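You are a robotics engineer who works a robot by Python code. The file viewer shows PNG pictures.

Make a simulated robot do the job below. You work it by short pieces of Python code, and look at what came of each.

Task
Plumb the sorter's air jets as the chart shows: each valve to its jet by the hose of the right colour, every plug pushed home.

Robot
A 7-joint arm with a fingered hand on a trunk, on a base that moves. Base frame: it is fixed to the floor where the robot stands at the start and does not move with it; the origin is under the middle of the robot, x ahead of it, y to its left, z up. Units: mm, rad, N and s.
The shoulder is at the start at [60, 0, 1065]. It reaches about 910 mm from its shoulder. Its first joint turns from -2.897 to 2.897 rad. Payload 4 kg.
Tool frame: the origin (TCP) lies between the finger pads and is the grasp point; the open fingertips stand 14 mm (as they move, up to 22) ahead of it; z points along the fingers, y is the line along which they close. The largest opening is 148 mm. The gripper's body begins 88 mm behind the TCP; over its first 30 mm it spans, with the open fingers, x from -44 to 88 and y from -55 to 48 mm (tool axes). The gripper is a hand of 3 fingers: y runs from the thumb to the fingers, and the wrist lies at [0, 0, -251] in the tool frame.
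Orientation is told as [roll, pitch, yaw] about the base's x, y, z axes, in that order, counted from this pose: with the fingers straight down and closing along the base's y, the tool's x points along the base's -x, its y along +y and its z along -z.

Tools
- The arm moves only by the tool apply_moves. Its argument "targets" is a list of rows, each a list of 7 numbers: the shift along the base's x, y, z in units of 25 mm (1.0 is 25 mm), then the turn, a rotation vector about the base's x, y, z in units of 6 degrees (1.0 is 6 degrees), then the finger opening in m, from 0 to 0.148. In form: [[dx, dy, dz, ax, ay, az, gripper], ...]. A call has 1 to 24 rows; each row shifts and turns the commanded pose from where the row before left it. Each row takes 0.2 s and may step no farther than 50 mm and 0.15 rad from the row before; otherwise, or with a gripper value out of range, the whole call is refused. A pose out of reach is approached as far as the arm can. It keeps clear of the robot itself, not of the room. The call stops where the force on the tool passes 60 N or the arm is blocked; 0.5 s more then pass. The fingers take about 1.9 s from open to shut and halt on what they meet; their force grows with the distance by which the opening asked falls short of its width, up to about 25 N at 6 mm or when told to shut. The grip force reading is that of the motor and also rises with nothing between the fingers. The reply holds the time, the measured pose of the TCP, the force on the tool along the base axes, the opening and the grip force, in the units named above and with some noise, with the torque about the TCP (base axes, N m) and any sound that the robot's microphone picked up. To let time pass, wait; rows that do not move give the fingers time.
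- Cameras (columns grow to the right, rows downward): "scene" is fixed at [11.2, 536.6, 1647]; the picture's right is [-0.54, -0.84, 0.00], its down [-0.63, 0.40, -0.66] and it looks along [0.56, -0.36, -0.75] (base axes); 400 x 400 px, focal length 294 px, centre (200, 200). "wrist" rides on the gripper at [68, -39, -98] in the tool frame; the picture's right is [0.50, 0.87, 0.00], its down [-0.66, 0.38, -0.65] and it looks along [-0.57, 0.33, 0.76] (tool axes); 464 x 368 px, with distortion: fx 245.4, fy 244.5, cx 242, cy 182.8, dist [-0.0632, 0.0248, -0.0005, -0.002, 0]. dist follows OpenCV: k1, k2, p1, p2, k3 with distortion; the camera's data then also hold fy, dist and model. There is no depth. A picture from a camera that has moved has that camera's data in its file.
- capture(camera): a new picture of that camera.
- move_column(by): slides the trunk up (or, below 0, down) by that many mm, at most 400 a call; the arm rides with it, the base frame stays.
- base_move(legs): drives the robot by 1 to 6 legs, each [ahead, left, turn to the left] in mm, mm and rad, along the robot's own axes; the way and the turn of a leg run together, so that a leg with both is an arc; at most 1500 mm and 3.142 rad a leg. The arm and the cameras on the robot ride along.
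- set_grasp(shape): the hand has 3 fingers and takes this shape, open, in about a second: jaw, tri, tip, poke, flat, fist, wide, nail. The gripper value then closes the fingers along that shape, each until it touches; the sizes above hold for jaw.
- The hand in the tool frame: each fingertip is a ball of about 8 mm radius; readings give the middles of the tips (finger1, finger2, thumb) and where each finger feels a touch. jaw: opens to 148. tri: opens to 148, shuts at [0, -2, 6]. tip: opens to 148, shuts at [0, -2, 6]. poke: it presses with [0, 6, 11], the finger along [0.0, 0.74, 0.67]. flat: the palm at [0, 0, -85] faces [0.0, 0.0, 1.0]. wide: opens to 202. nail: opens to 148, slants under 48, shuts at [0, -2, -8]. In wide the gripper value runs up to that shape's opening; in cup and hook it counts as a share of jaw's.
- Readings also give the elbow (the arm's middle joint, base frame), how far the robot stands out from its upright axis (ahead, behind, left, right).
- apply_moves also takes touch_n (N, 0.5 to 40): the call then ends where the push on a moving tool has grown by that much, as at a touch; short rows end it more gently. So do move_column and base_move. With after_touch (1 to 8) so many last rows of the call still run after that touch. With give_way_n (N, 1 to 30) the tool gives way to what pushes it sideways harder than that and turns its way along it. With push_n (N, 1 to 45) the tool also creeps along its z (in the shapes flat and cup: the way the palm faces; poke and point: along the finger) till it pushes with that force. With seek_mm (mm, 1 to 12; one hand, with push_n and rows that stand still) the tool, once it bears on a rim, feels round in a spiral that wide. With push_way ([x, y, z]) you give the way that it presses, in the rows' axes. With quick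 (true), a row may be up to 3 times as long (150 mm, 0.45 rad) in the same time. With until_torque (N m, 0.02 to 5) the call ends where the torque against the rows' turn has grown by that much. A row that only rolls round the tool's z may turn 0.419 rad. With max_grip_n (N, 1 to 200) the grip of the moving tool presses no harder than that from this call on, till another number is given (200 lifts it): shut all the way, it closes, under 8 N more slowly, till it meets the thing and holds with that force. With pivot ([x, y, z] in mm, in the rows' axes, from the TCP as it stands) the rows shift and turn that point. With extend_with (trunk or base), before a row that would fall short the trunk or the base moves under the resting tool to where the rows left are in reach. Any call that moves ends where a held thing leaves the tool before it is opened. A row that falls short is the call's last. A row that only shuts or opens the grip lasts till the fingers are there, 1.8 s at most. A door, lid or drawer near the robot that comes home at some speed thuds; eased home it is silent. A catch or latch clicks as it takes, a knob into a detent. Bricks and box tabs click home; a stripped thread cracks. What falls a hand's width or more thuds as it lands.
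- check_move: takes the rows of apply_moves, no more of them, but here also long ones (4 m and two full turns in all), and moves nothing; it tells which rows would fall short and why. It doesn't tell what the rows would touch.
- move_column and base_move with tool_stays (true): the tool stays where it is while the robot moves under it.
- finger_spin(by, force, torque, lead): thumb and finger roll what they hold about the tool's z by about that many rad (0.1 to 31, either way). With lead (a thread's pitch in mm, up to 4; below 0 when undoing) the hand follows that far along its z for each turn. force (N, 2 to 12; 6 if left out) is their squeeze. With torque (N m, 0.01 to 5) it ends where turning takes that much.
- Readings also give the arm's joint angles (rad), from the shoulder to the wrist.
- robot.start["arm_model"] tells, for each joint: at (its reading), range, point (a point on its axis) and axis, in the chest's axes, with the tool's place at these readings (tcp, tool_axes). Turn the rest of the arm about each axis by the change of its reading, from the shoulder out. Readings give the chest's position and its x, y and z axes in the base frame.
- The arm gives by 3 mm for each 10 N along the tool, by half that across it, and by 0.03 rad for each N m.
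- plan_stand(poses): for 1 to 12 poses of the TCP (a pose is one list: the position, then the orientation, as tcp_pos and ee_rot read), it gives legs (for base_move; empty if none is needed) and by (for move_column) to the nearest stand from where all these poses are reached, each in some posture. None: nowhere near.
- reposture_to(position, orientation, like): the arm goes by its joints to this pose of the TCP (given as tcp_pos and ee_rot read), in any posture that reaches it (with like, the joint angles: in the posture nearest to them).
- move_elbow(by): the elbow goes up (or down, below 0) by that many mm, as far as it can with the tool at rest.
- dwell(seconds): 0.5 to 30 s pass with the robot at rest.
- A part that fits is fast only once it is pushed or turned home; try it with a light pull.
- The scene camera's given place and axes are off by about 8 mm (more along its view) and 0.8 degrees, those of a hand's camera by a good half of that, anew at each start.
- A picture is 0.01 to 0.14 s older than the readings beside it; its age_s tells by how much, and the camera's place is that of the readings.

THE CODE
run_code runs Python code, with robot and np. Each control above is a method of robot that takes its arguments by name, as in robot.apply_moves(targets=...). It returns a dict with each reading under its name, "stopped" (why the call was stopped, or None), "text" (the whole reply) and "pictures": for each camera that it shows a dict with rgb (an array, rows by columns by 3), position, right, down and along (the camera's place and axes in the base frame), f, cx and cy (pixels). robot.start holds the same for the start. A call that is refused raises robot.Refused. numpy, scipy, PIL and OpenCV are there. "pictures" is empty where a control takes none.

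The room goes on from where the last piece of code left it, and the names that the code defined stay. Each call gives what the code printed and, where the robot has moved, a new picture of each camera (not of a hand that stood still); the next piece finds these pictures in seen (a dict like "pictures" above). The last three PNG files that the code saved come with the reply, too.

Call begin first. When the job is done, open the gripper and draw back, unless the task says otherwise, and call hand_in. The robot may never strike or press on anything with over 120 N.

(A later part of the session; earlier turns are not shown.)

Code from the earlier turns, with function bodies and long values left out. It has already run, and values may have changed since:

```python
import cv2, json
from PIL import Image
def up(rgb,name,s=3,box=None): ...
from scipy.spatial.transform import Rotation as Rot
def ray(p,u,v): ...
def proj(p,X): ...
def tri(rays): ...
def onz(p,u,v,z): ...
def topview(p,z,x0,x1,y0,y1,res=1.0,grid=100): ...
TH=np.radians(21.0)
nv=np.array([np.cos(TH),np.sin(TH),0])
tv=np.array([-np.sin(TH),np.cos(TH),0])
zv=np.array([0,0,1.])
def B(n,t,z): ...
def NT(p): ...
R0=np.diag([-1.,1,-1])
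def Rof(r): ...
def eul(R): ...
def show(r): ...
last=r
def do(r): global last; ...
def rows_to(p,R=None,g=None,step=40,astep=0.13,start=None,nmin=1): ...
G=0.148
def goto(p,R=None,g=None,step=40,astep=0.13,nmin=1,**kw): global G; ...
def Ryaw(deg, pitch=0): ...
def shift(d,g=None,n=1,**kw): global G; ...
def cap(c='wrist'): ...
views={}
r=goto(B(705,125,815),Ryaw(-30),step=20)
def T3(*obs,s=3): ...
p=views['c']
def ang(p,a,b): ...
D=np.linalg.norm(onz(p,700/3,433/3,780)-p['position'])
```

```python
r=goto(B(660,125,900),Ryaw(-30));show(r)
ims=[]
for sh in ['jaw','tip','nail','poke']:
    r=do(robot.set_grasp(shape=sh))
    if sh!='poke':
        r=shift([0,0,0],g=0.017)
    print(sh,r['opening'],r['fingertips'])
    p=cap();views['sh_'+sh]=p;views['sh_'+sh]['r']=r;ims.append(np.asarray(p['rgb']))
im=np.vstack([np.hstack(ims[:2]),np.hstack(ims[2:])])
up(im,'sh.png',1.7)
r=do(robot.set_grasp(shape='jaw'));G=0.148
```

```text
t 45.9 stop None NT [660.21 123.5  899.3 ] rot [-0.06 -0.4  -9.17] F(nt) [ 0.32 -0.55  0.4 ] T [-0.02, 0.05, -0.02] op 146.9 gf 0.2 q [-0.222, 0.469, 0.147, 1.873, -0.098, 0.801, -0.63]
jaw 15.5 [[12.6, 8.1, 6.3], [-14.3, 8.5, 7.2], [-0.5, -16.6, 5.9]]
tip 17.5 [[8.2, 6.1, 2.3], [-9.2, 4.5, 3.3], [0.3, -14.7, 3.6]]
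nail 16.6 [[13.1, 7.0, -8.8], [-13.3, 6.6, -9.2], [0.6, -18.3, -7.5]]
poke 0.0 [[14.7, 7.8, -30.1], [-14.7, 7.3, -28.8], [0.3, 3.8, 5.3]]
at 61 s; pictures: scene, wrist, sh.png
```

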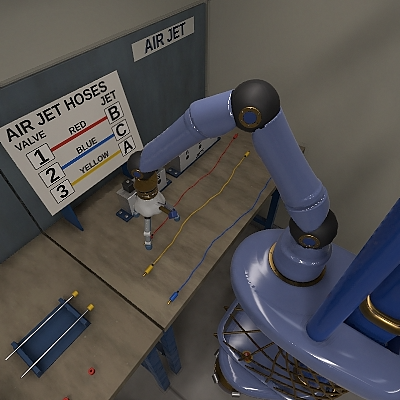

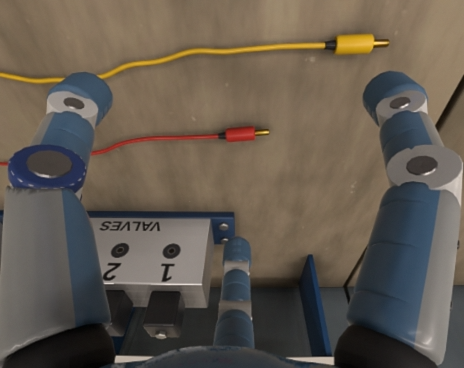

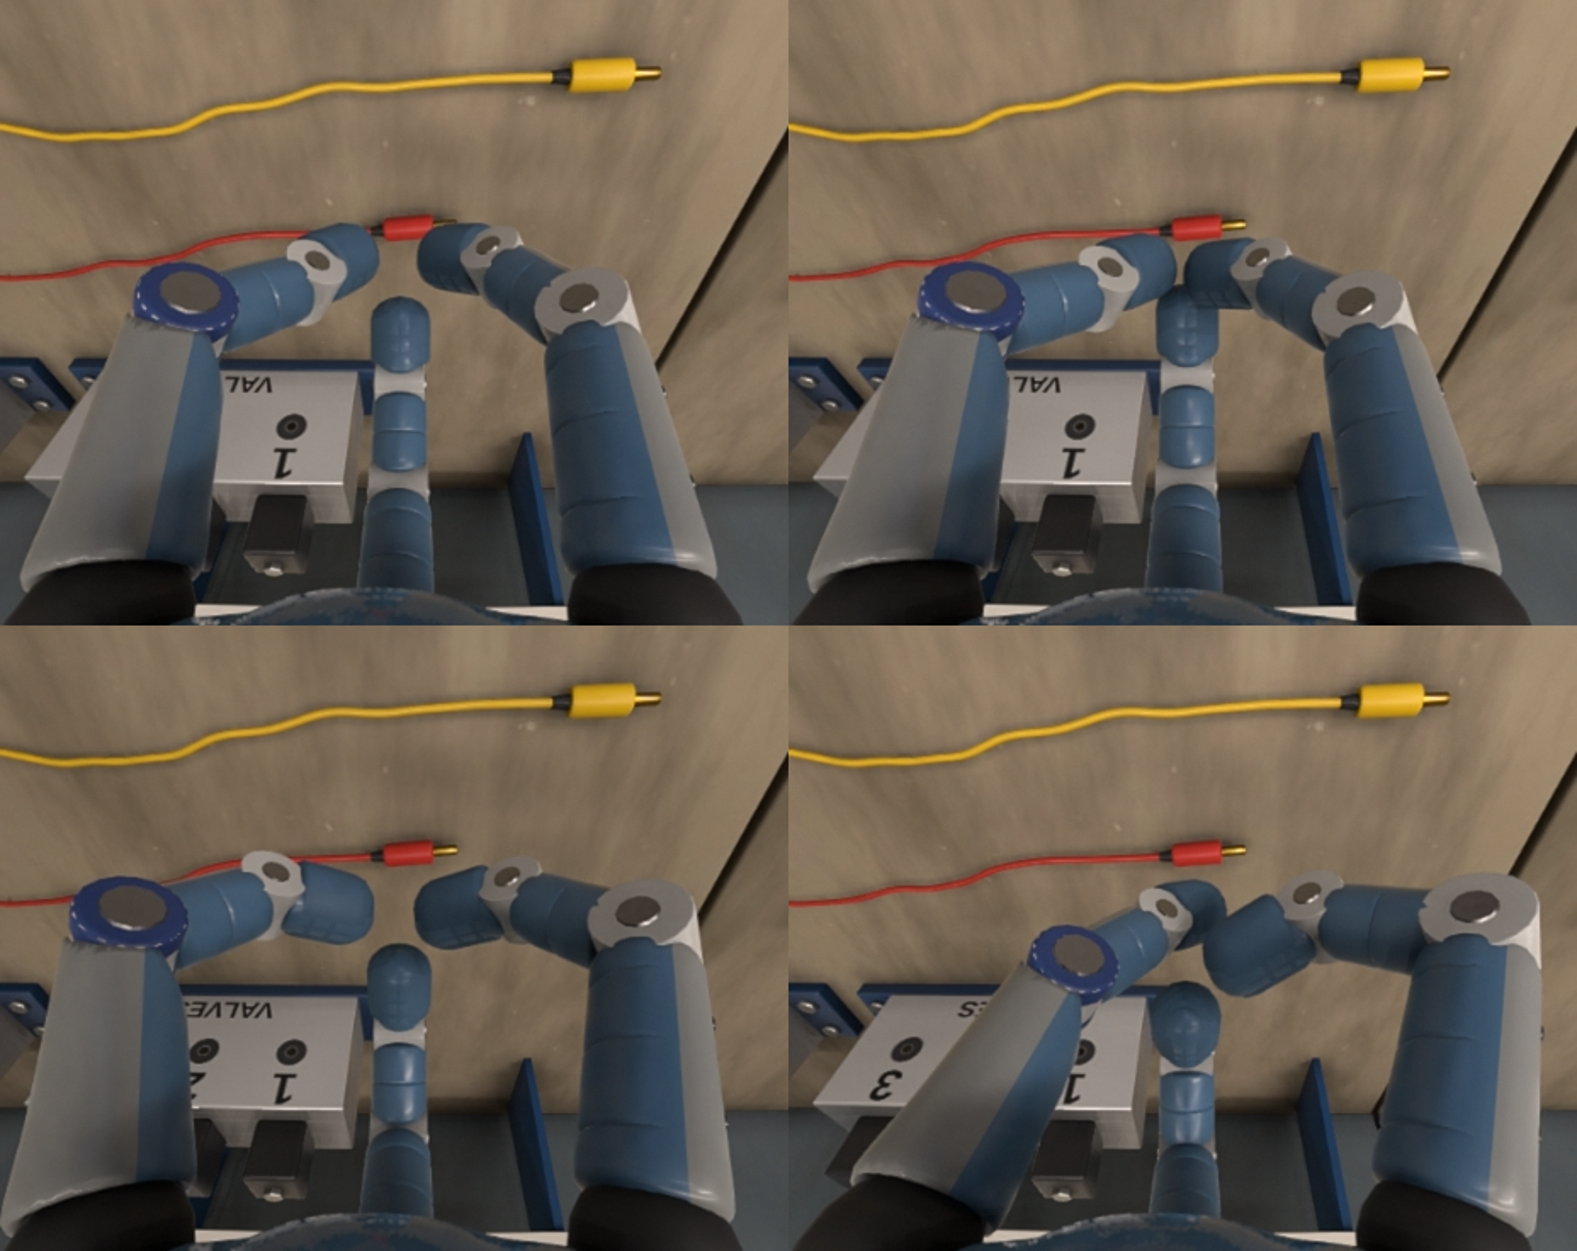

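```python
def toolcam(p,r):
    R=Rof(r);q=dict(p);q['position']=R.T@(np.array(p['position'])-np.array(r['tcp_pos']))
    for k in('right','down','along'):q[k]=R.T@np.array(p[k])
    return q
TC=toolcam(views['sh_jaw'],views['sh_jaw']['r']);print({k:TC[k] for k in('position','right','down','along')})
def onplane(p,u,v,nrm,off):
    o,d=ray(p,u,v);return o+d*(off-o@nrm)/(d@nrm)
e1=np.array([.866,.5,0]);n1=np.array([.5,-.866,0]);et=np.array([0,-1,0.]);nt_=np.array([1,0,0.])
for nm,(u,v),e,n_,off in [('f1 dip',(488,246),e1,n1,8),('f1 pip',(579,298),e1,n1,9),('f1 base',(650,575),e1,n1,0),('th dip',(317,260),et,nt_,8),('th pip',(190,292),et,nt_,10),('th base',(105,572),et,nt_,0),
   ('nail f1 dip',(507,877-626),e1,n1,8),('nail f1 pip',(638,911-626),e1,n1,9)]:
    X=onplane(TC,u/1.7,v/1.7,n_,off);print(nm,'r',round(X@e,1),'z',round(X[2],1))
# tip width
print('tip dia',(430-371)/1.7/245*np.linalg.norm(np.array([-14,8,3])-TC['position']))
p=views['b']
for nm,(u,v) in [('top edge',(584,817)),('top edge2',(300,815)),('bottom',(617,615)),('sock1',(487,712)),('sock2',(320,709)),('ringtop',(487,690)),('ringbot',(487,735)),('ringl',(459,712)),('ringr',(516,712))]:
    print(nm,NT(onplane(p,u/3,v/3,nv,826.5)))
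print(T3(('b',584,817),('a',192*3,212*3)),T3(('b',448,980),('a',148*3,241*3)),T3(('b',487,712),('c',392,947),('a',169*3,184.5*3)))
```

```text
{'position': array([ 66.03, -39.2 , -98.29]), 'right': array([0.5 , 0.87, 0.  ]), 'down': array([-0.66,  0.38, -0.65]), 'along': array([-0.57,  0.33,  0.76])}
f1 dip r 26.1 z -7.0
f1 pip r 40.4 z -38.1
f1 base r 34.4 z -81.5
th dip r 31.1 z -17.3
th pip r 50.1 z -43.6
th base r 43.3 z -82.4
nail f1 dip r 30.2 z -12.6
nail f1 pip r 50.4 z -40.5
tip dia 19.470619975383237
top edge [826.5   80.67 877.76]
top edge2 [826.5  -10.1  878.21]
bottom [826.5   81.6  788.91]
sock1 [826.5   40.35 837.26]
sock2 [826.5  -20.62 836.61]
ringtop [826.5   37.99 827.37]
ringbot [826.5   42.67 847.05]
ringl [826.5   30.29 837.35]
ringr [826.5   50.74 837.18]
(array([818.58,  80.99, 880.19]), array([2., 2.])) (array([853.65,  41.3 , 917.19]), array([0., 0.])) (array([825.27,  40.98, 837.75]), array([0.4, 0.3, 0.3]))
at 61 s; pictures: none, as the robot has not moved
```

```python
P=[];C=[];E=[];A=[]
for i in range(10):
    r=robot.capture(camera='wrist')
    if i==0: print(r['text'], r.keys())
    p=r['pictures']['wrist'];C.append(p['position']);A.append(p['along'])
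    r=robot.dwell(seconds=0.5);P.append(r['tcp_pos']);E.append(r['ee_rot'])
print(np.array(P));print(np.array(C));print(np.array(E)*1000);print(np.array(A)*1000)
AM=robot.start['arm_model']
def fk(q):
    R=np.eye(3);t=np.zeros(3);pts=[]
    for a,pt,d in zip(AM['axis'],AM['point'],np.array(q)-AM['at']):
        a=np.array(a)/np.linalg.norm(a);pt=np.array(pt)
        pts.append(R@pt+t)
        Ri=Rot.from_rotvec(a*d).as_matrix()
        t=t+R@(pt-Ri@pt);R=R@Ri
    return R@np.array(AM['tcp'])+t,R@np.array(AM['tool_axes']).T,pts
def fkw(q,r=None):
    r=r or last
    Rc=np.array(r['chest axes']).T;pc=np.array(r['chest position'])
    p,R,pts=fk(q);return Rc@p+pc,Rc@R,[Rc@x+pc for x in pts]
do(r)
print(fkw(r['joint angles'])[0],r['tcp_pos'])
```

```text
taken dict_keys(['stopped', 'text', 'taken', 'pictures'])
[[572.1 352.  899.3]
 [572.1 352.  899.3]
 [572.1 352.  899.3]
 [572.1 352.  899.3]
 [572.1 352.  899.3]
 [572.1 352.  899.3]
 [572.1 352.  899.3]
 [572.1 352.  899.3]
 [572.1 352.  899.3]
 [572.1 352.  899.3]]
[[500.1 324.  997.3]
 [500.2 324.  997.3]
 [500.1 324.  997.3]
 [500.1 324.  997.3]
 [500.2 324.  997.3]
 [500.2 324.  997.3]
 [500.2 324.  997.3]
 [500.2 324.  997.3]
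 [500.2 324.  997.3]
 [500.2 324.  997.3]]
[[  -1.   -5. -160.]
 [  -1.   -5. -160.]
 [  -1.   -5. -160.]
 [  -1.   -5. -160.]
 [  -1.   -5. -160.]
 [  -1.   -5. -160.]
 [  -1.   -5. -160.]
 [  -1.   -5. -160.]
 [  -1.   -5. -160.]
 [  -1.   -5. -160.]]
[[ 614.5  230.3 -754.7]
 [ 614.5  230.3 -754.6]
 [ 614.5  230.3 -754.7]
 [ 614.4  230.3 -754.7]
 [ 614.5  230.3 -754.6]
 [ 614.5  230.3 -754.6]
 [ 614.5  230.3 -754.6]
 [ 614.5  230.3 -754.6]
 [ 614.5  230.3 -754.7]
 [ 614.5  230.3 -754.6]]
[572.56 351.43 898.92] [572.1, 352.0, 899.3]
at 66 s; pictures: scene, wrist
```

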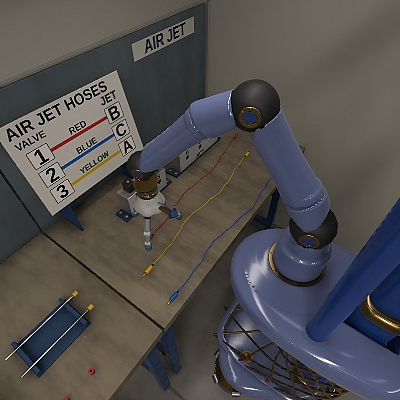

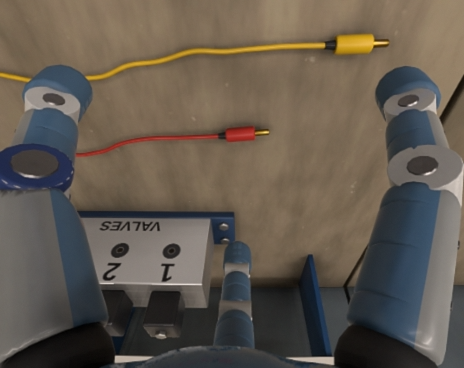

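```python
from scipy.optimize import least_squares
EC={'f1':np.array([np.cos(np.pi/6),0.5,0]),'th':np.array([0,-1.,0])}
def uvec(psi): return np.cos(np.radians(psi))*nv+np.sin(np.radians(psi))*tv
def Rcfg(psi,th=55,C='f1'):
    u=uvec(psi);t=np.radians(th)
    z=np.sin(t)*u-np.cos(t)*zv;c=np.cos(t)*u+np.sin(t)*zv
    Wm=np.stack([c,np.cross(z,c),z],1);e=EC[C];ez=np.array([0,0,1.])
    Tm=np.stack([e,np.cross(ez,e),ez],1)
    return Wm@Tm.T
def pinch_t(C='f1'): return -8.25*EC[C]+np.array([0,0,6.])
lo,hi=np.array(AM['range']).T
def ik(p,R,seed,r=None,w=0.3):
    seed=np.clip(np.array(seed,float),lo+.01,hi-.01)
    def f(q):
        pp,RR,_=fkw(q,r)
        return np.r_[(pp-p),200*Rot.from_matrix(RR@R.T).as_rotvec(),w*(q-seed),2*q[2]]
    s=least_squares(f,seed,bounds=(lo,hi));return s.x,np.linalg.norm(s.fun[:6])
def fake(n,t,z=1064):
    return {'chest axes':[nv,tv,zv],'chest position':B(n,t,z)}
for nm,pin,psi,base,seed in [('pick redL',B(705,112,785.5),90,(180,-20),[0,.5,0,1.8,1.3,-.9,1]),('ins 1',B(804,40,837),0,(180,-20),[0,.5,0,1.8,0,-.6,1]),
   ('pick bluL',B(505,235,785.5),90,(180,-20),[0,.5,0,1.8,1.3,-.9,1]),('pick redR',B(772,-555,785.5),-82,(180,-300),[0,.5,0,1.8,-1.3,-.9,1]),('pick bluR',B(500,-450,785.5),-90,(100,-300),[0,.5,0,1.8,-1.3,-.9,1]),('ins B',B(804,-350,837),0,(180,-300),[0,.5,0,1.8,0,-.6,1])]:
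    R=Rcfg(psi);p=pin-R@pinch_t()
    for z in (1064,1150):
      for sg in (1,-1):
        sd=list(seed);sd[4]*=sg
        q,e=ik(p,R,sd,fake(*base,z));print(nm,z,q,round(e,1))
```

```text
pick redL 1064 [ 0.12  0.99 -0.05  1.72 -1.95 -1.12  1.52] 0.0
pick redL 1064 [ 0.15  0.99 -0.01  1.72 -1.98 -1.09  1.53] 0.0
pick redL 1150 [ 0.11  1.22 -0.06  1.58 -1.89 -1.09  1.42] 0.0
pick redL 1150 [ 0.15  1.22 -0.01  1.58 -1.93 -1.06  1.43] 0.0
ins 1 1064 [-0.17  0.71  0.    2.18  0.21 -0.71  0.98] 0.0
ins 1 1064 [-0.17  0.71  0.    2.18  0.21 -0.71  0.98] 0.0
ins 1 1150 [-0.16  0.97  0.    2.08  0.18 -0.87  1.03] 0.0
ins 1 1150 [-0.16  0.97  0.    2.08  0.18 -0.87  1.03] 0.0
pick bluL 1064 [-0.19  0.83 -0.    2.44 -1.31 -0.99  0.9 ] 0.0
pick bluL 1064 [-0.18  0.83  0.    2.44 -1.31 -0.98  0.9 ] 0.0
pick bluL 1150 [-0.19  1.13 -0.01  2.28 -1.22 -1.04  0.74] 0.0
pick bluL 1150 [-0.18  1.13  0.01  2.28 -1.22 -1.03  0.74] 0.0
pick redR 1064 [ 0.13  1.05  0.04  1.56  1.69 -0.96  0.39] 0.0
pick redR 1064 [ 0.11  1.05  0.01  1.56  1.72 -0.94  0.39] 0.0
pick redR 1150 [ 0.14  1.27  0.05  1.42  1.62 -0.96  0.49] 0.0
pick redR 1150 [ 0.11  1.27  0.01  1.42  1.66 -0.93  0.49] 0.0
pick bluR 1064 [-0.13  0.85  0.03  2.19  1.78 -1.    0.94] 0.0
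pick bluR 1064 [-0.16  0.85  0.01  2.19  1.79 -0.98  0.94] 0.0
pick bluR 1150 [-0.12  1.12  0.04  2.06  1.69 -0.99  1.09] 0.0
pick bluR 1150 [-0.16  1.12  0.01  2.06  1.71 -0.96  1.09] 0.0
ins B 1064 [ 0.14  0.71  0.    2.18 -0.17 -0.71  1.1 ] 0.0
ins B 1064 [ 0.14  0.71  0.    2.18 -0.17 -0.71  1.1 ] 0.0
ins B 1150 [ 0.14  0.97 -0.    2.09 -0.15 -0.88  1.06] 0.0
ins B 1150 [ 0.14  0.97 -0.    2.09 -0.15 -0.88  1.06] 0.0
at 66 s; pictures: none, as the robot has not moved
```

```python
cal=[]
def snap(name=None):
    r=do(robot.dwell(seconds=0.5));p=cap();p['r']=r
    if name: views[name]=p
    return p
def tool_from_cam(p):
    Rc=np.stack([p['right'],p['down'],p['along']],1)
    R=Rc@RCAM.T; return np.array(p['position'])-R@PCAM,R
RCAM=np.stack([TC['right'],TC['down'],TC['along']],1);PCAM=np.array([68,-39,-98.])
for (n,t,z,yaw) in [(730,-20,900,-30),(740,-120,930,25),(720,-20,830,-30),(740,90,930,-80)]:
    r=goto(B(n,t,z),Ryaw(yaw),step=30);p=snap();cal.append(p);r=last
    q=toolcam(p,r);pf,Rf,_=fkw(r['joint angles'])
    print(NT(r['tcp_pos']),q['position'],Rf.T@(p['position']-pf),np.degrees(Rot.from_matrix(Rf@Rof(r).T).as_rotvec()),np.degrees(Rot.from_matrix(tool_from_cam(p)[1]@Rof(r).T).as_rotvec()))
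def mosaic(ps,name,s=1.5,cols=2):
    ims=[np.asarray(p['rgb']) if isinstance(p,dict) else p for p in ps]
    while len(ims)%cols: ims.append(np.zeros_like(ims[0]))
    up(np.vstack([np.hstack(ims[i:i+cols]) for i in range(0,len(ims),cols)]),name,s)
mosaic(cal,'m.png')
```

```text
[733.53 -21.18 899.2 ] [ 67.64 -40.49 -97.27] [ 66.7  -39.12 -98.86] [-0.06  0.15 -0.07] [-0.01 -0.06  0.04]
[ 736.24 -118.2   931.  ] [ 66.47 -41.48 -97.75] [ 66.82 -40.63 -98.23] [ 0.   -0.   -0.07] [ 0.08  0.06 -0.01]
[720.72 -21.62 828.6 ] [ 67.53 -39.87 -97.95] [ 66.57 -39.48 -99.25] [0.02 0.11 0.06] [0.12 0.09 0.02]
[740.82  89.89 929.3 ] [ 67.84 -38.24 -98.75] [ 67.06 -37.82 -99.19] [-0.1   0.1   0.02] [-0.01 -0.09  0.03]
at 75 s; pictures: scene, wrist, m.png
```

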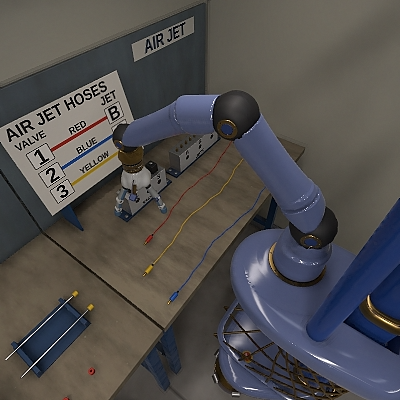

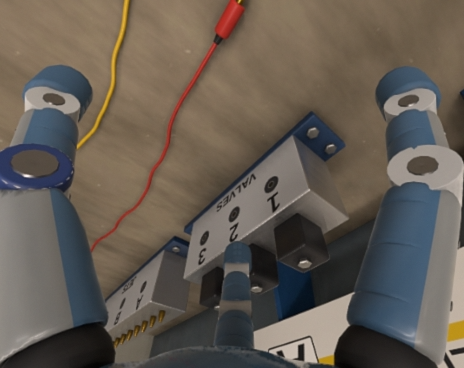

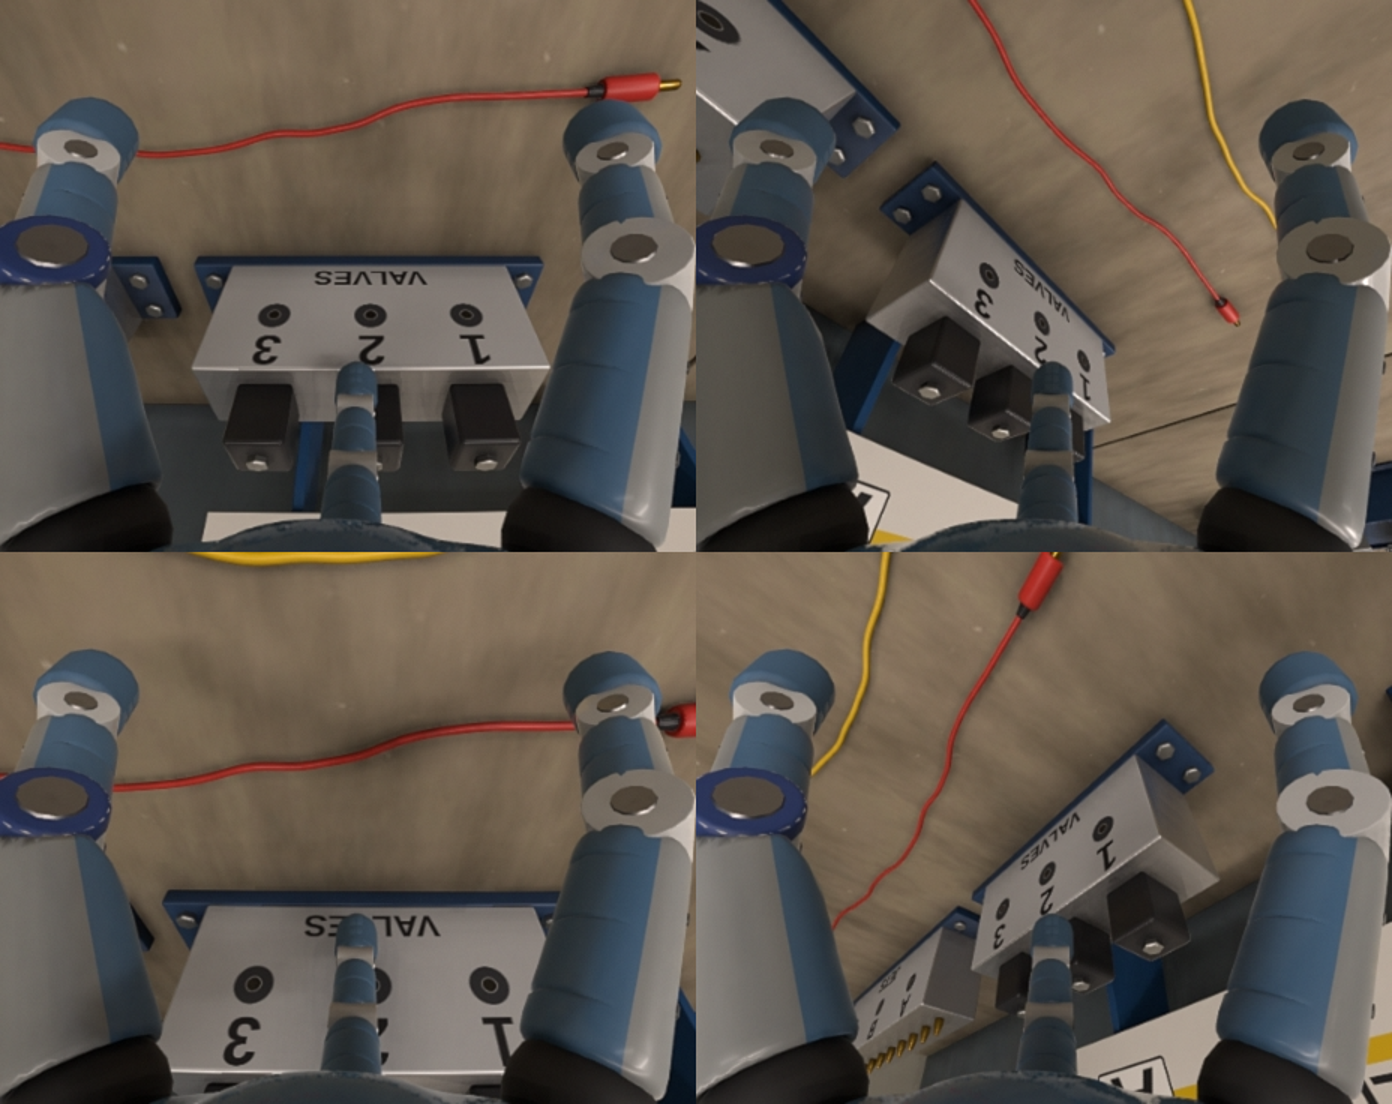

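```python
r=goto(B(640,0,980),Ryaw(-120));show(r)
R=Rcfg(0);p=B(720,-20,930)
q,e=ik(p,R,[0,.4,0,2.3,0,-.6,1]);print(q,e)
q0=np.array(last['joint angles'])
for s in np.linspace(0,1,6): print(NT(fkw(q0+s*(q-q0))[0]))
r=do(robot.reposture_to(position=list(p),orientation=list(eul(R)),like=list(q)));show(r)
p1=snap();cal.append(p1)
up(p1['rgb'],'w.png',2)
```

```text
t 76.7 stop None NT [638.49  -0.34 981.7 ] rot [ -0.34   0.29 -99.41] F(nt) [-0.68 -0.38 -0.2 ] T [-0.01, 0.02, 0.04] op 148.4 gf 0.0 q [-0.305, 0.229, -0.288, 1.951, 0.087, 0.972, 0.499]
[-0.01  0.32  0.    2.51  0.01 -0.66  1.04] 0.00012156018715840634
[637.82  -0.81 981.07]
[669.4   -9.57 946.14]
[694.43 -16.34 923.56]
[711.8  -20.34 913.51]
[720.58 -21.39 915.82]
[720. -20. 930.]
t 78.9 stop None NT [719.56 -20.74 931.5 ] rot [  35.64   45.03 -113.79] F(nt) [ 0.06 -0.13 -0.1 ] T [-0.01, -0.02, 0.01] op 148.4 gf 0.0 q [-0.021, 0.325, -0.012, 2.513, 0.009, -0.654, 1.044]
at 79 s; pictures: scene, wrist, w.png
```

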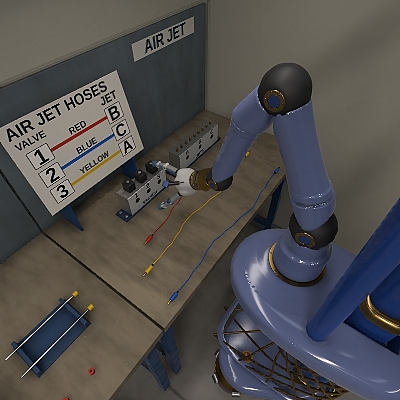

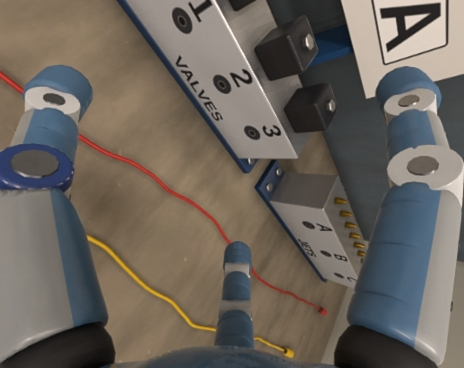

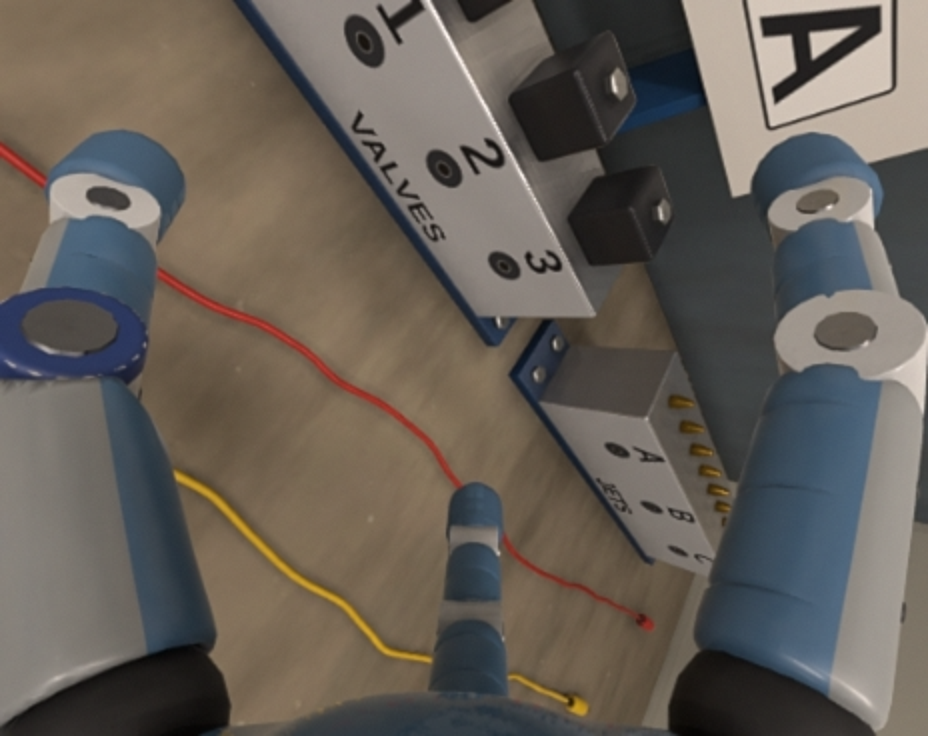

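```python
r=do(robot.move_column(by=75,tool_stays=True));show(r);print(r['chest position'])
new=[]
for (n,t,z,psi) in [(750,30,880,0),(750,-50,880,0),(740,-40,900,45),(720,0,900,90)]:
    r=goto(B(n,t,z),Rcfg(psi),step=30);show(r);p=snap();cal.append(p);new.append(p)
mosaic(new,'m.png')
```

```text
t 81.1 stop None NT [721.09 -20.37 929.7 ] rot [  35.7    44.92 -113.56] F(nt) [-0.04 -0.09  0.5 ] T [-0.04, -0.01, 0.0] op 148.4 gf 0.1 q [-0.003, 0.602, 0.007, 2.489, 0.012, -0.908, 1.035]
[177.7, 46.6, 1137.8]
t 82.1 stop None NT [748.02  31.63 880.9 ] rot [  35.12   45.49 -114.31] F(nt) [ 0.15 -0.17  0.5 ] T [-0.01, 0.05, 0.01] op 148.4 gf 0.0 q [-0.12, 0.796, 0.059, 2.337, 0.183, -0.958, 1.004]
t 83.6 stop None NT [750.36 -49.06 878.9 ] rot [  35.87   45.26 -113.62] F(nt) [ 1.08 -0.52 -0.3 ] T [0.04, 0.02, 0.02] op 148.4 gf 0.0 q [0.063, 0.808, -0.023, 2.339, -0.093, -0.97, 1.066]
t 85.9 stop None NT [740.44 -43.65 901.8 ] rot [ 35.58  45.03 -68.58] F(nt) [-1.09  1.06  0.1 ] T [-0.02, 0.0, 0.02] op 148.4 gf 0.0 q [0.374, 0.803, -0.073, 2.063, -1.412, -0.939, 1.391]
t 88.2 stop None NT [720.74  -0.1  900.  ] rot [ 35.47  45.15 -23.72] F(nt) [ 0.29 -0.65  0.1 ] T [-0.01, -0.03, -0.01] op 148.4 gf 0.0 q [0.272, 0.997, -0.127, 1.56, -2.119, -1.314, 1.581]
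at 89 s; pictures: scene, wrist, m.png
```

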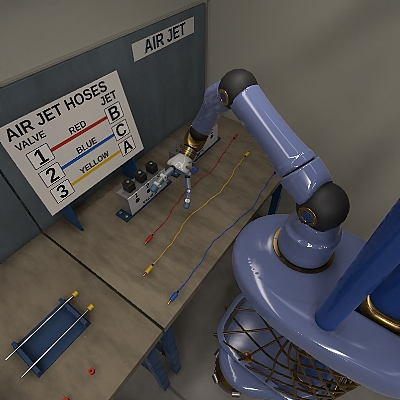

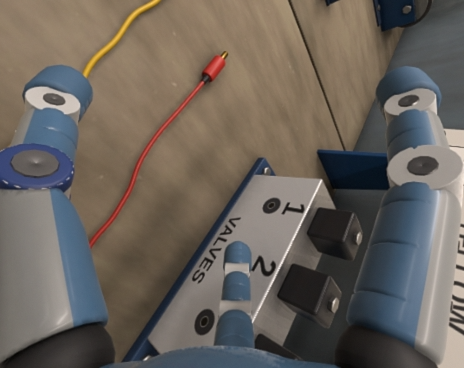

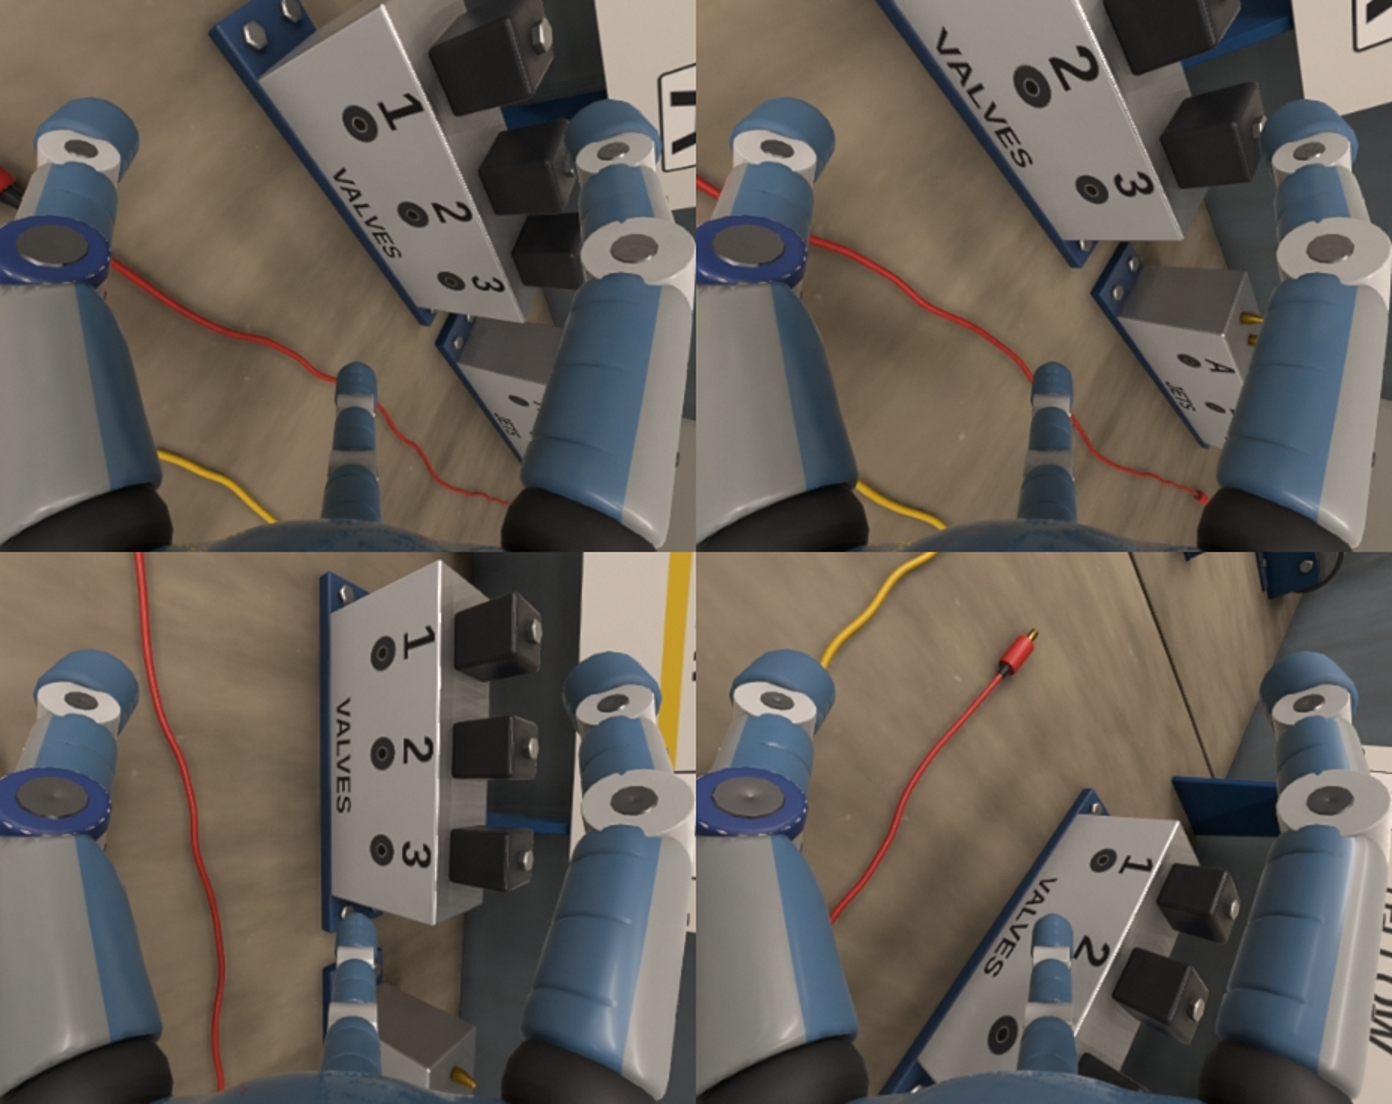

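```python
from scipy import ndimage as ndi
SOCK={'1':B(826,40.5,837),'2':B(826,-20.5,837),'3':B(826,-81.5,837),'A':B(826,-262,837),'B':B(826,-353,837),'C':B(826,-444,837)}
def rectify(p,c,e1,e2,half,res):
    a=np.arange(-half,half+1e-6,res)
    U,V=np.meshgrid(a,a)
    P=c+U.ravel()[:,None]*e1+V.ravel()[:,None]*e2
    uv=(proj(p,P)-0.5).astype(np.float32)
    return cv2.remap(np.asarray(p['rgb']).astype(np.uint8),uv[:,0].reshape(U.shape),uv[:,1].reshape(U.shape),cv2.INTER_CUBIC,borderValue=(0,0,255)),a
def findring(p,c,half=22):
    if (c-p['position'])@p['along']<20: return None,None
    im,a=rectify(p,c,-tv,-zv,half,0.25)
    g=im.astype(float).mean(2)
    th=(np.percentile(g,60)+np.percentile(g,5))/2
    lab,n=ndi.label(ndi.binary_opening(ndi.binary_fill_holes(g<th),iterations=8))
    best=None
    for i in range(1,n+1):
        m=lab==i;ar=m.sum()*0.0625
        if m[0].any() or m[-1].any() or m[:,0].any() or m[:,-1].any(): continue
        yy,xx=np.nonzero(m);ev=np.linalg.eigvalsh(np.cov(xx,yy))
        if 230<ar<400 and ev[1]/ev[0]<1.3:
            best=(c-tv*np.interp(xx.mean(),np.arange(len(a)),a)-zv*np.interp(yy.mean(),np.arange(len(a)),a),ar)
    return best,im
obs=[]
allv=[views['a'],views['b'],views['c']]+cal
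for i,p in enumerate(allv):
    s=''
    for k in '123A':
        b,im=findring(p,SOCK[k])
        if b is not None:
            uv=proj(p,b[0])[0];obs.append((i,k,uv));s+=f' {k}:{NT(b[0])[1:]} a{b[1]:.0f}'
    print(i,s)
def corr(p,x):
    q=dict(p);Rc=np.stack([p['right'],p['down'],p['along']],1)
    q['position']=np.array(p['position'])+Rc@x[:3]
    Rn=Rc@Rot.from_rotvec(x[3:6]).as_matrix()
    q['right'],q['down'],q['along']=Rn.T
    return q
keys=sorted(set(o[1] for o in obs))
def res(x):
    out=[]
    for i,k,uv in obs:
        X=x[6+3*keys.index(k):9+3*keys.index(k)]
        out+=list(proj(corr(allv[i],x[:6]),X)[0]-uv)
    return np.r_[out,x[:3]/5*0.3,x[3:6]/0.01*0.3]
x0=np.r_[np.zeros(6),np.concatenate([SOCK[k] for k in keys])]
s=least_squares(res,x0,loss='soft_l1',f_scale=0.7);XC=s.x[:6]
print(XC[:3],np.degrees(XC[3:6]),'rms',np.sqrt(np.mean(s.fun[:-6]**2)))
print(np.sqrt(np.diag(np.linalg.inv(s.jac.T@s.jac)))[:9]*0.4)
for j,k in enumerate(keys):print(k,NT(s.x[6+3*j:9+3*j]))
print([(o[0],o[1],np.round(s.fun[2*j:2*j+2],1).tolist()) for j,o in enumerate(obs)])
```

```text
0  1:[ 41.27 836.39] a309 2:[-19.06 836.17] a308
1  1:[ 40.94 837.9 ] a315 2:[-19.81 837.53] a313
2  1:[ 41.13 837.41] a308
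3  1:[ 43.15 837.7 ] a318 2:[-17.69 837.66] a318 3:[-78.54 837.55] a315
4  1:[ 42.1  840.52] a298 2:[-17.32 840.51] a298 3:[-76.74 840.46] a298
5  1:[ 42.95 839.26] a320 3:[-78.35 838.69] a317
6  1:[ 38.87 832.84] a326 2:[-23.52 832.47] a323 3:[-85.72 832.31] a323 A:[-272.53  831.41] a318
7  1:[ 46.76 834.72] a319 2:[-14.29 834.6 ] a319 3:[-75.16 834.54] a310 A:[-258.07  834.22] a308
8  1:[ 45.39 835.37] a323 2:[-15.85 835.25] a321 3:[-77.12 835.15] a313 A:[-261.2   834.76] a312
9  2:[-14.13 835.64] a320 3:[-75.03 835.64] a314 A:[-258.    835.78] a311
10  1:[ 48.18 834.61] a324 2:[-13.21 834.29] a323 3:[-74.52 833.89] a319
11  1:[ 49.23 834.13] a323 3:[-73.57 833.78] a322
[ 2.8  -0.08 -2.38] [-0.26  0.16 -0.17] rms 0.4441415672463995
[0.43 0.52 0.47 0.   0.   0.   0.3  0.2  0.4 ]
1 [822.99  45.77 841.98]
2 [823.31 -14.45 841.82]
3 [823.32 -74.2  841.99]
A [ 823.03 -253.3   843.11]
[(0, '1', [0.6, 1.1]), (0, '2', [0.4, 1.2]), (1, '1', [0.3, -0.4]), (1, '2', [0.1, -0.1]), (2, '1', [-0.3, 1.6]), (3, '1', [-0.2, -0.0]), (3, '2', [-0.3, -0.0]), (3, '3', [0.2, 0.0]), (4, '1', [0.4, -0.0]), (4, '2', [0.2, -0.1]), (4, '3', [0.4, 0.2]), (5, '1', [-0.5, -0.8]), (5, '3', [0.1, -0.1]), (6, '1', [-0.2, -0.4]), (6, '2', [-0.2, -0.3]), (6, '3', [-0.2, -0.4]), (6, 'A', [-0.7, 0.1]), (7, '1', [0.2, -0.4]), (7, '2', [0.3, -0.1]), (7, '3', [0.3, -0.2]), (7, 'A', [0.3, -0.2]), (8, '1', [-0.2, -0.0]), (8, '2', [-0.2, 0.0]), (8, '3', [-0.3, -0.2]), (8, 'A', [-0.1, -0.4]), (9, '2', [-0.0, 0.3]), (9, '3', [-0.1, 0.3]), (9, 'A', [-0.2, 0.1]), (10, '1', [0.3, -0.3]), (10, '2', [0.4, 0.0]), (10, '3', [0.7, -0.2]), (11, '1', [-0.5, 0.8]), (11, '3', [-0.3, 1.3])]
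at 89 s; pictures: none, as the robot has not moved
```

```python
SOCK={'1':B(823.2,45.7,842),'2':B(823.2,-14.3,842),'3':B(823.2,-74.3,842),'A':B(823.2,-253.3,842),'B':B(823.2,-343,842),'C':B(823.2,-433,842)}
def cc(p): return corr(p,XC)
for nm,b,c in [('tip',(805,316),(842,424)),('front',(758,320),(771,429)),('rear',(664,326),(626,438)),('boot',(638,329),(590,441))]:
    X,e=tri([ray(cc(views['b']),b[0]/3,b[1]/3),ray(cc(views['c']),c[0]/3,c[1]/3)]);print(nm,NT(X))
def colmask(rgb,col):
    f=np.asarray(rgb).astype(float)+1;r,g,b=f[...,0],f[...,1],f[...,2]
    if col=='red': s=((r-g)/(r+g)-0.1)/0.45
    elif col=='yel': s=((g-b)/(g+b)-0.12)/0.5
    else: s=((b-r)/(b+r)+0.15)/0.7
    return np.clip(s,0,1)
def cylpts(c0,c1,rad,n=20):
    u=(c1-c0)/np.linalg.norm(c1-c0);a=np.cross(u,zv);a/=np.linalg.norm(a);b=np.cross(u,a)
    an=np.linspace(0,2*np.pi,n,endpoint=False);ring=rad*(np.cos(an)[:,None]*a+np.sin(an)[:,None]*b)
    return np.vstack([c0+ring,c1+ring])
LB,RB,LP,RP=28.,6.5,14.,2.5
def plug_outline(p,c,u):
    out=[]
    for a,b,rad in [(-LB/2,LB/2,RB),(LB/2,LB/2+LP,RP)]:
        uv=proj(p,cylpts(c+a*u,c+b*u,rad)).astype(np.float32);out.append(cv2.convexHull(uv)[:,0,:])
    return out
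def drawplug(p,c,u,s=8,half=55,extra=[],ctr=None):
    q=cc(p);m=proj(q,c)[0] if ctr is None else np.array(ctr);x0,y0=int(m[0])-half,int(m[1])-half
    im=np.array(Image.fromarray(np.asarray(p['rgb']).astype(np.uint8)).crop((x0,y0,x0+2*half,y0+2*half)).resize((2*half*s,2*half*s),Image.BICUBIC))
    if u is not None:
      for h in plug_outline(q,c,u):
        cv2.polylines(im,[np.round((h-[x0,y0])*s).astype(np.int32)],True,(0,255,0),1,cv2.LINE_AA)
    for X in extra:
        m=(proj(q,X)[0]-[x0,y0])*s;cv2.drawMarker(im,(int(m[0]),int(m[1])),(0,255,255),cv2.MARKER_CROSS,14,1)
    return im
def sdf_poly(h,pts):
    # signed distance to convex polygon (approx, positive outside)
    e=np.roll(h,-1,0)-h;nrm=np.stack([e[:,1],-e[:,0]],1);L=np.linalg.norm(nrm,axis=1);ok=L>1e-6;nrm=nrm[ok]/L[ok,None];h2=h[ok]
    if ((h.mean(0)-h2[0])@nrm[0])>0: nrm=-nrm
    return (pts@nrm.T-(h2*nrm).sum(1)).max(1)
def body_contour(p,c,col):
    q=cc(p);m=colmask(p['rgb'],col);S=4
    m=cv2.resize(m.astype(np.float32),None,fx=S,fy=S,interpolation=cv2.INTER_CUBIC)
    sc=245/np.linalg.norm(c-q['position'])*S
    k=int(8.0*sc)|1
    raw=(m>0.5).astype(np.uint8)
    op=cv2.morphologyEx(raw,cv2.MORPH_OPEN,cv2.getStructuringElement(cv2.MORPH_ELLIPSE,(k,k)))
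    lab,n=ndi.label(op);uv=proj(q,c)[0]*S
    if n==0: return None
    cs=np.array(ndi.center_of_mass(op,lab,range(1,n+1)))[:,::-1];i=np.argmin(np.linalg.norm(cs-uv,axis=1))
    reg=cv2.dilate((lab==i+1).astype(np.uint8),cv2.getStructuringElement(cv2.MORPH_ELLIPSE,(int(2.4*sc)|1,)*2))&raw
    ct=max(cv2.findContours(reg,cv2.RETR_EXTERNAL,cv2.CHAIN_APPROX_NONE)[0],key=len)[:,0,:]
    return (ct[::3]+0.5)/S
def fit_plug(ps,c,psi,col,z=None):
    cts=[body_contour(p,c,col) for p in ps]
    o=[ray(cc(p),*ct.mean(0)) for p,ct in zip(ps,cts)]
    c=tri(o)[0] if z is None else onz(cc(ps[-1]),*cts[-1].mean(0),z)
    def f(x):
        cx=np.array([x[0],x[1],x[2] if z is None else z]);u=uvec(x[3])
        return np.concatenate([sdf_poly(cv2.convexHull(proj(cc(p),cylpts(cx-LB/2*u,cx+LB/2*u,RB)).astype(np.float32))[:,0,:].astype(float),ct)-x[4] for p,ct in zip(ps,cts)])
    s=least_squares(f,np.r_[c,psi,0.01],loss='soft_l1',f_scale=0.5,diff_step=None,x_scale=1,jac=lambda x:np.stack([(f(x+d)-f(x-d))/0.2 for d in np.eye(5)*0.1],1))
    cx=s.x[:3].copy()
    if z is not None: cx[2]=z
    return cx,s.x[3],np.sqrt(np.mean(s.fun**2)),s.x[4]
ps=[views['b'],views['c'],cal[0],cal[-1]]
c,psi,e,o=fit_plug(ps,B(702,126,788),93,'red');print(NT(c),psi,e,o)
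mosaic([drawplug(p,c,uvec(psi),s=6,half=50) for p in ps],'m.png',1)
```

```text
tip [702.72 152.56 783.66]
front [704.11 138.3  783.68]
rear [704.8  109.54 786.64]
boot [706.86 101.59 784.5 ]
[702.98 124.09 787.37] 95.64362905845512 1.4119539879251446 0.06453304655266505
at 89 s; pictures: m.png
```

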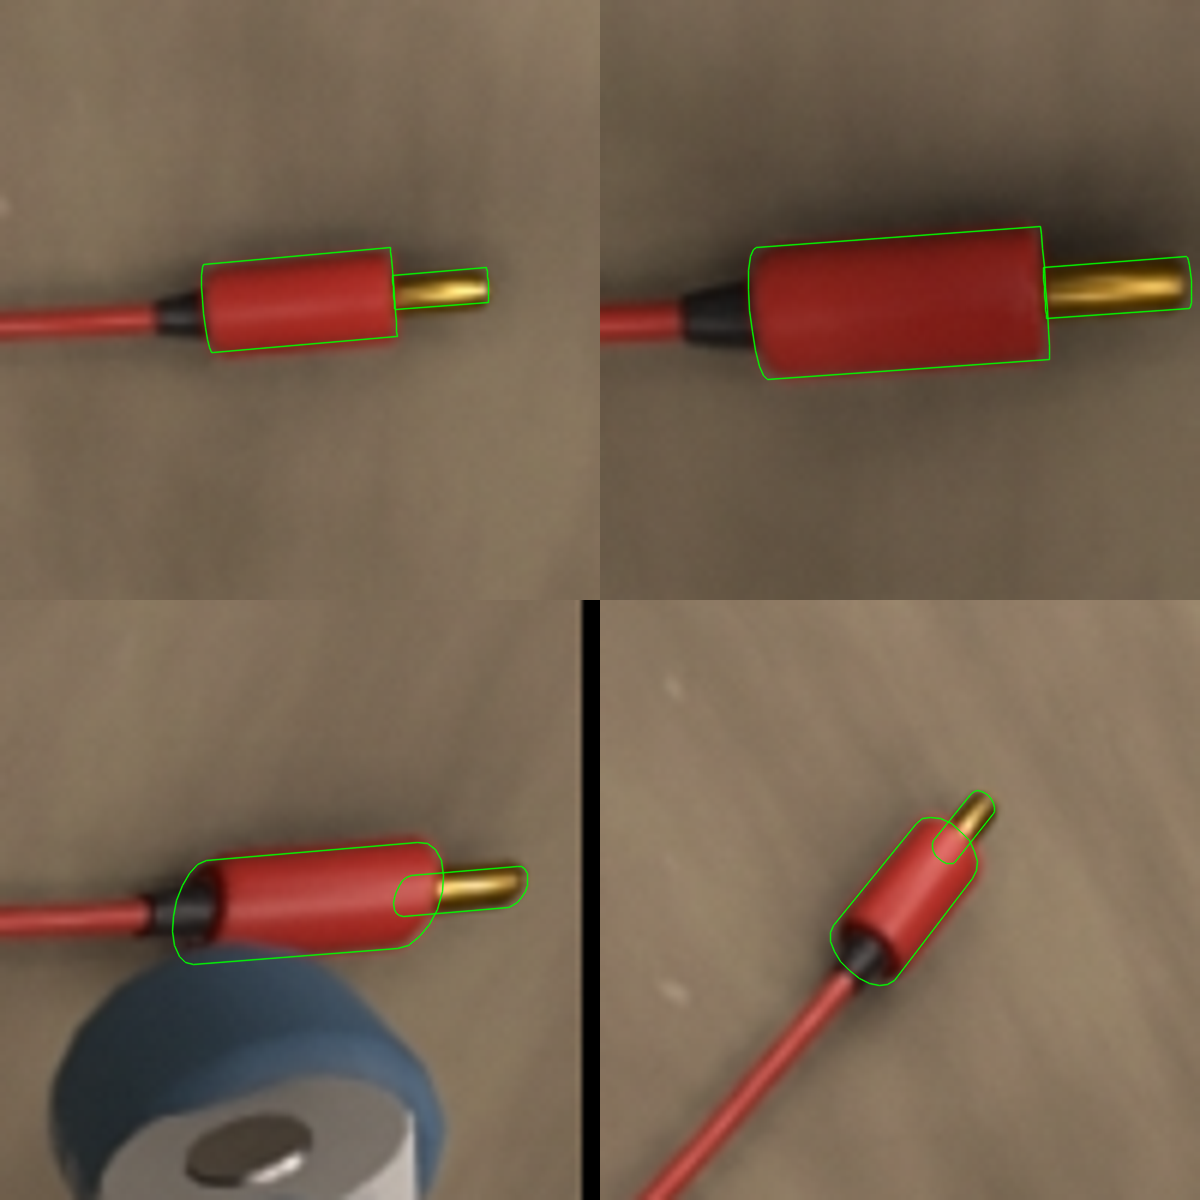

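```python
qs=[toolcam(p,p['r']) for p in cal]
print(np.mean([q['position'] for q in qs],0),np.std([q['position'] for q in qs],0))
RCAM=Rot.from_matrix([np.stack([q['right'],q['down'],q['along']],1) for q in qs]).mean().as_matrix();print(RCAM.T*1000)
PCAM=np.array([67.8,-39.2,-98.])
def pose():
    p=cap();return tool_from_cam(p)
def goto(p,R=None,g=None,step=40,astep=0.13,nmin=1,**kw):
    global G
    if g is not None: G=g
    rows=rows_to(p,R,G,step,astep,nmin=nmin,start=pose())
    for i in range(0,len(rows),24):
        r=do(robot.apply_moves(targets=rows[i:i+24],**kw))
        if r['stopped']: break
    return r
THETA=60;PT=pinch_t()
def gopin(pin,psi,g=None,th=None,**kw):
    R=Rcfg(psi,THETA if th is None else th);return goto(pin-R@PT,R,g,**kw)
def pinpos():
    p,R=pose();return p+R@PT
def st(r=None):
    r=r or last;p,R=pose()
    z=R[:,2];c_=R@EC['f1']
    print('t',r['clock'],'stop',r['stopped'],'pin',NT(p+R@PT),'psi %.1f th %.1f roll %.1f'%(np.degrees(np.arctan2(z@tv,z@nv)),np.degrees(np.arccos(-z[2])),np.degrees(np.arcsin(np.cross(z,c_)[2]))),'F',NT(r.get('mean force',r['wrist_force'])),'T',NT(r['wrist_torque']),'op',r['opening'],'gf',r['grasp_force'],'tips',r['fingertips'])
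    for l in r['text'].split('\n'):
        k=l.split(':')[0]
        if k not in ('clock','tcp_pos','ee_rot','wrist_force','wrist_torque','opening','grasp_force','shape','fingertips','joint angles','elbow','trunk travel left (down, up)','robot x, y, heading','stands out','chest position','chest axes',"joints allow a turn about the tool's z of",'mean force'): print('   >',l)
PC,PSI=c,95.0
pin=PC-7*uvec(PSI)
r=gopin(pin+60*zv,PSI,g=0.05,step=25);st()
pa=snap()
r=gopin(pin+25*zv,PSI,g=0.05,step=15);r=gopin(pin+25*zv,PSI);st();print(last['joint angles'])
pb=snap()
c2,psi2,e,o=fit_plug([pb],PC,PSI,'red',z=787.4);print(NT(c2),psi2,e,o)
mosaic([drawplug(p,PC,uvec(PSI),s=6,half=60) for p in (pa,pb)],'m.png',1)
```

```text
[ 67.89 -39.11 -97.38] [0.67 1.31 0.85]
[[ 499.66  866.22   -0.12]
 [-655.04  377.76 -654.38]
 [-566.79  327.05  756.17]]
t 90.3 stop None pin [704.66 116.15 846.61] psi 94.9 th 60.3 roll -0.0 F [ 0.02 -1.08 -1.  ] T [-0.04  0.01  0.02] op 62.3 gf 0.9 tips [[31.9, 17.5, 5.5], [-29.3, 18.6, 5.8], [-0.1, -42.9, 6.0]]
t 92.6 stop None pin [704.02 118.93 811.3 ] psi 94.9 th 59.9 roll 0.0 F [ 0.14 -0.48 -0.6 ] T [-0.03 -0.01  0.02] op 51.2 gf 0.1 tips [[27.7, 16.0, 4.8], [-28.2, 16.0, 5.2], [-0.3, -32.9, 6.3]]
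[0.154, 1.187, 0.0, 1.55, -2.004, -1.183, 1.471]
[701.79 125.79 787.4 ] 94.87939998945839 1.5825547884258284 -0.05688882338940209
at 93 s; pictures: scene, wrist, m.png
```

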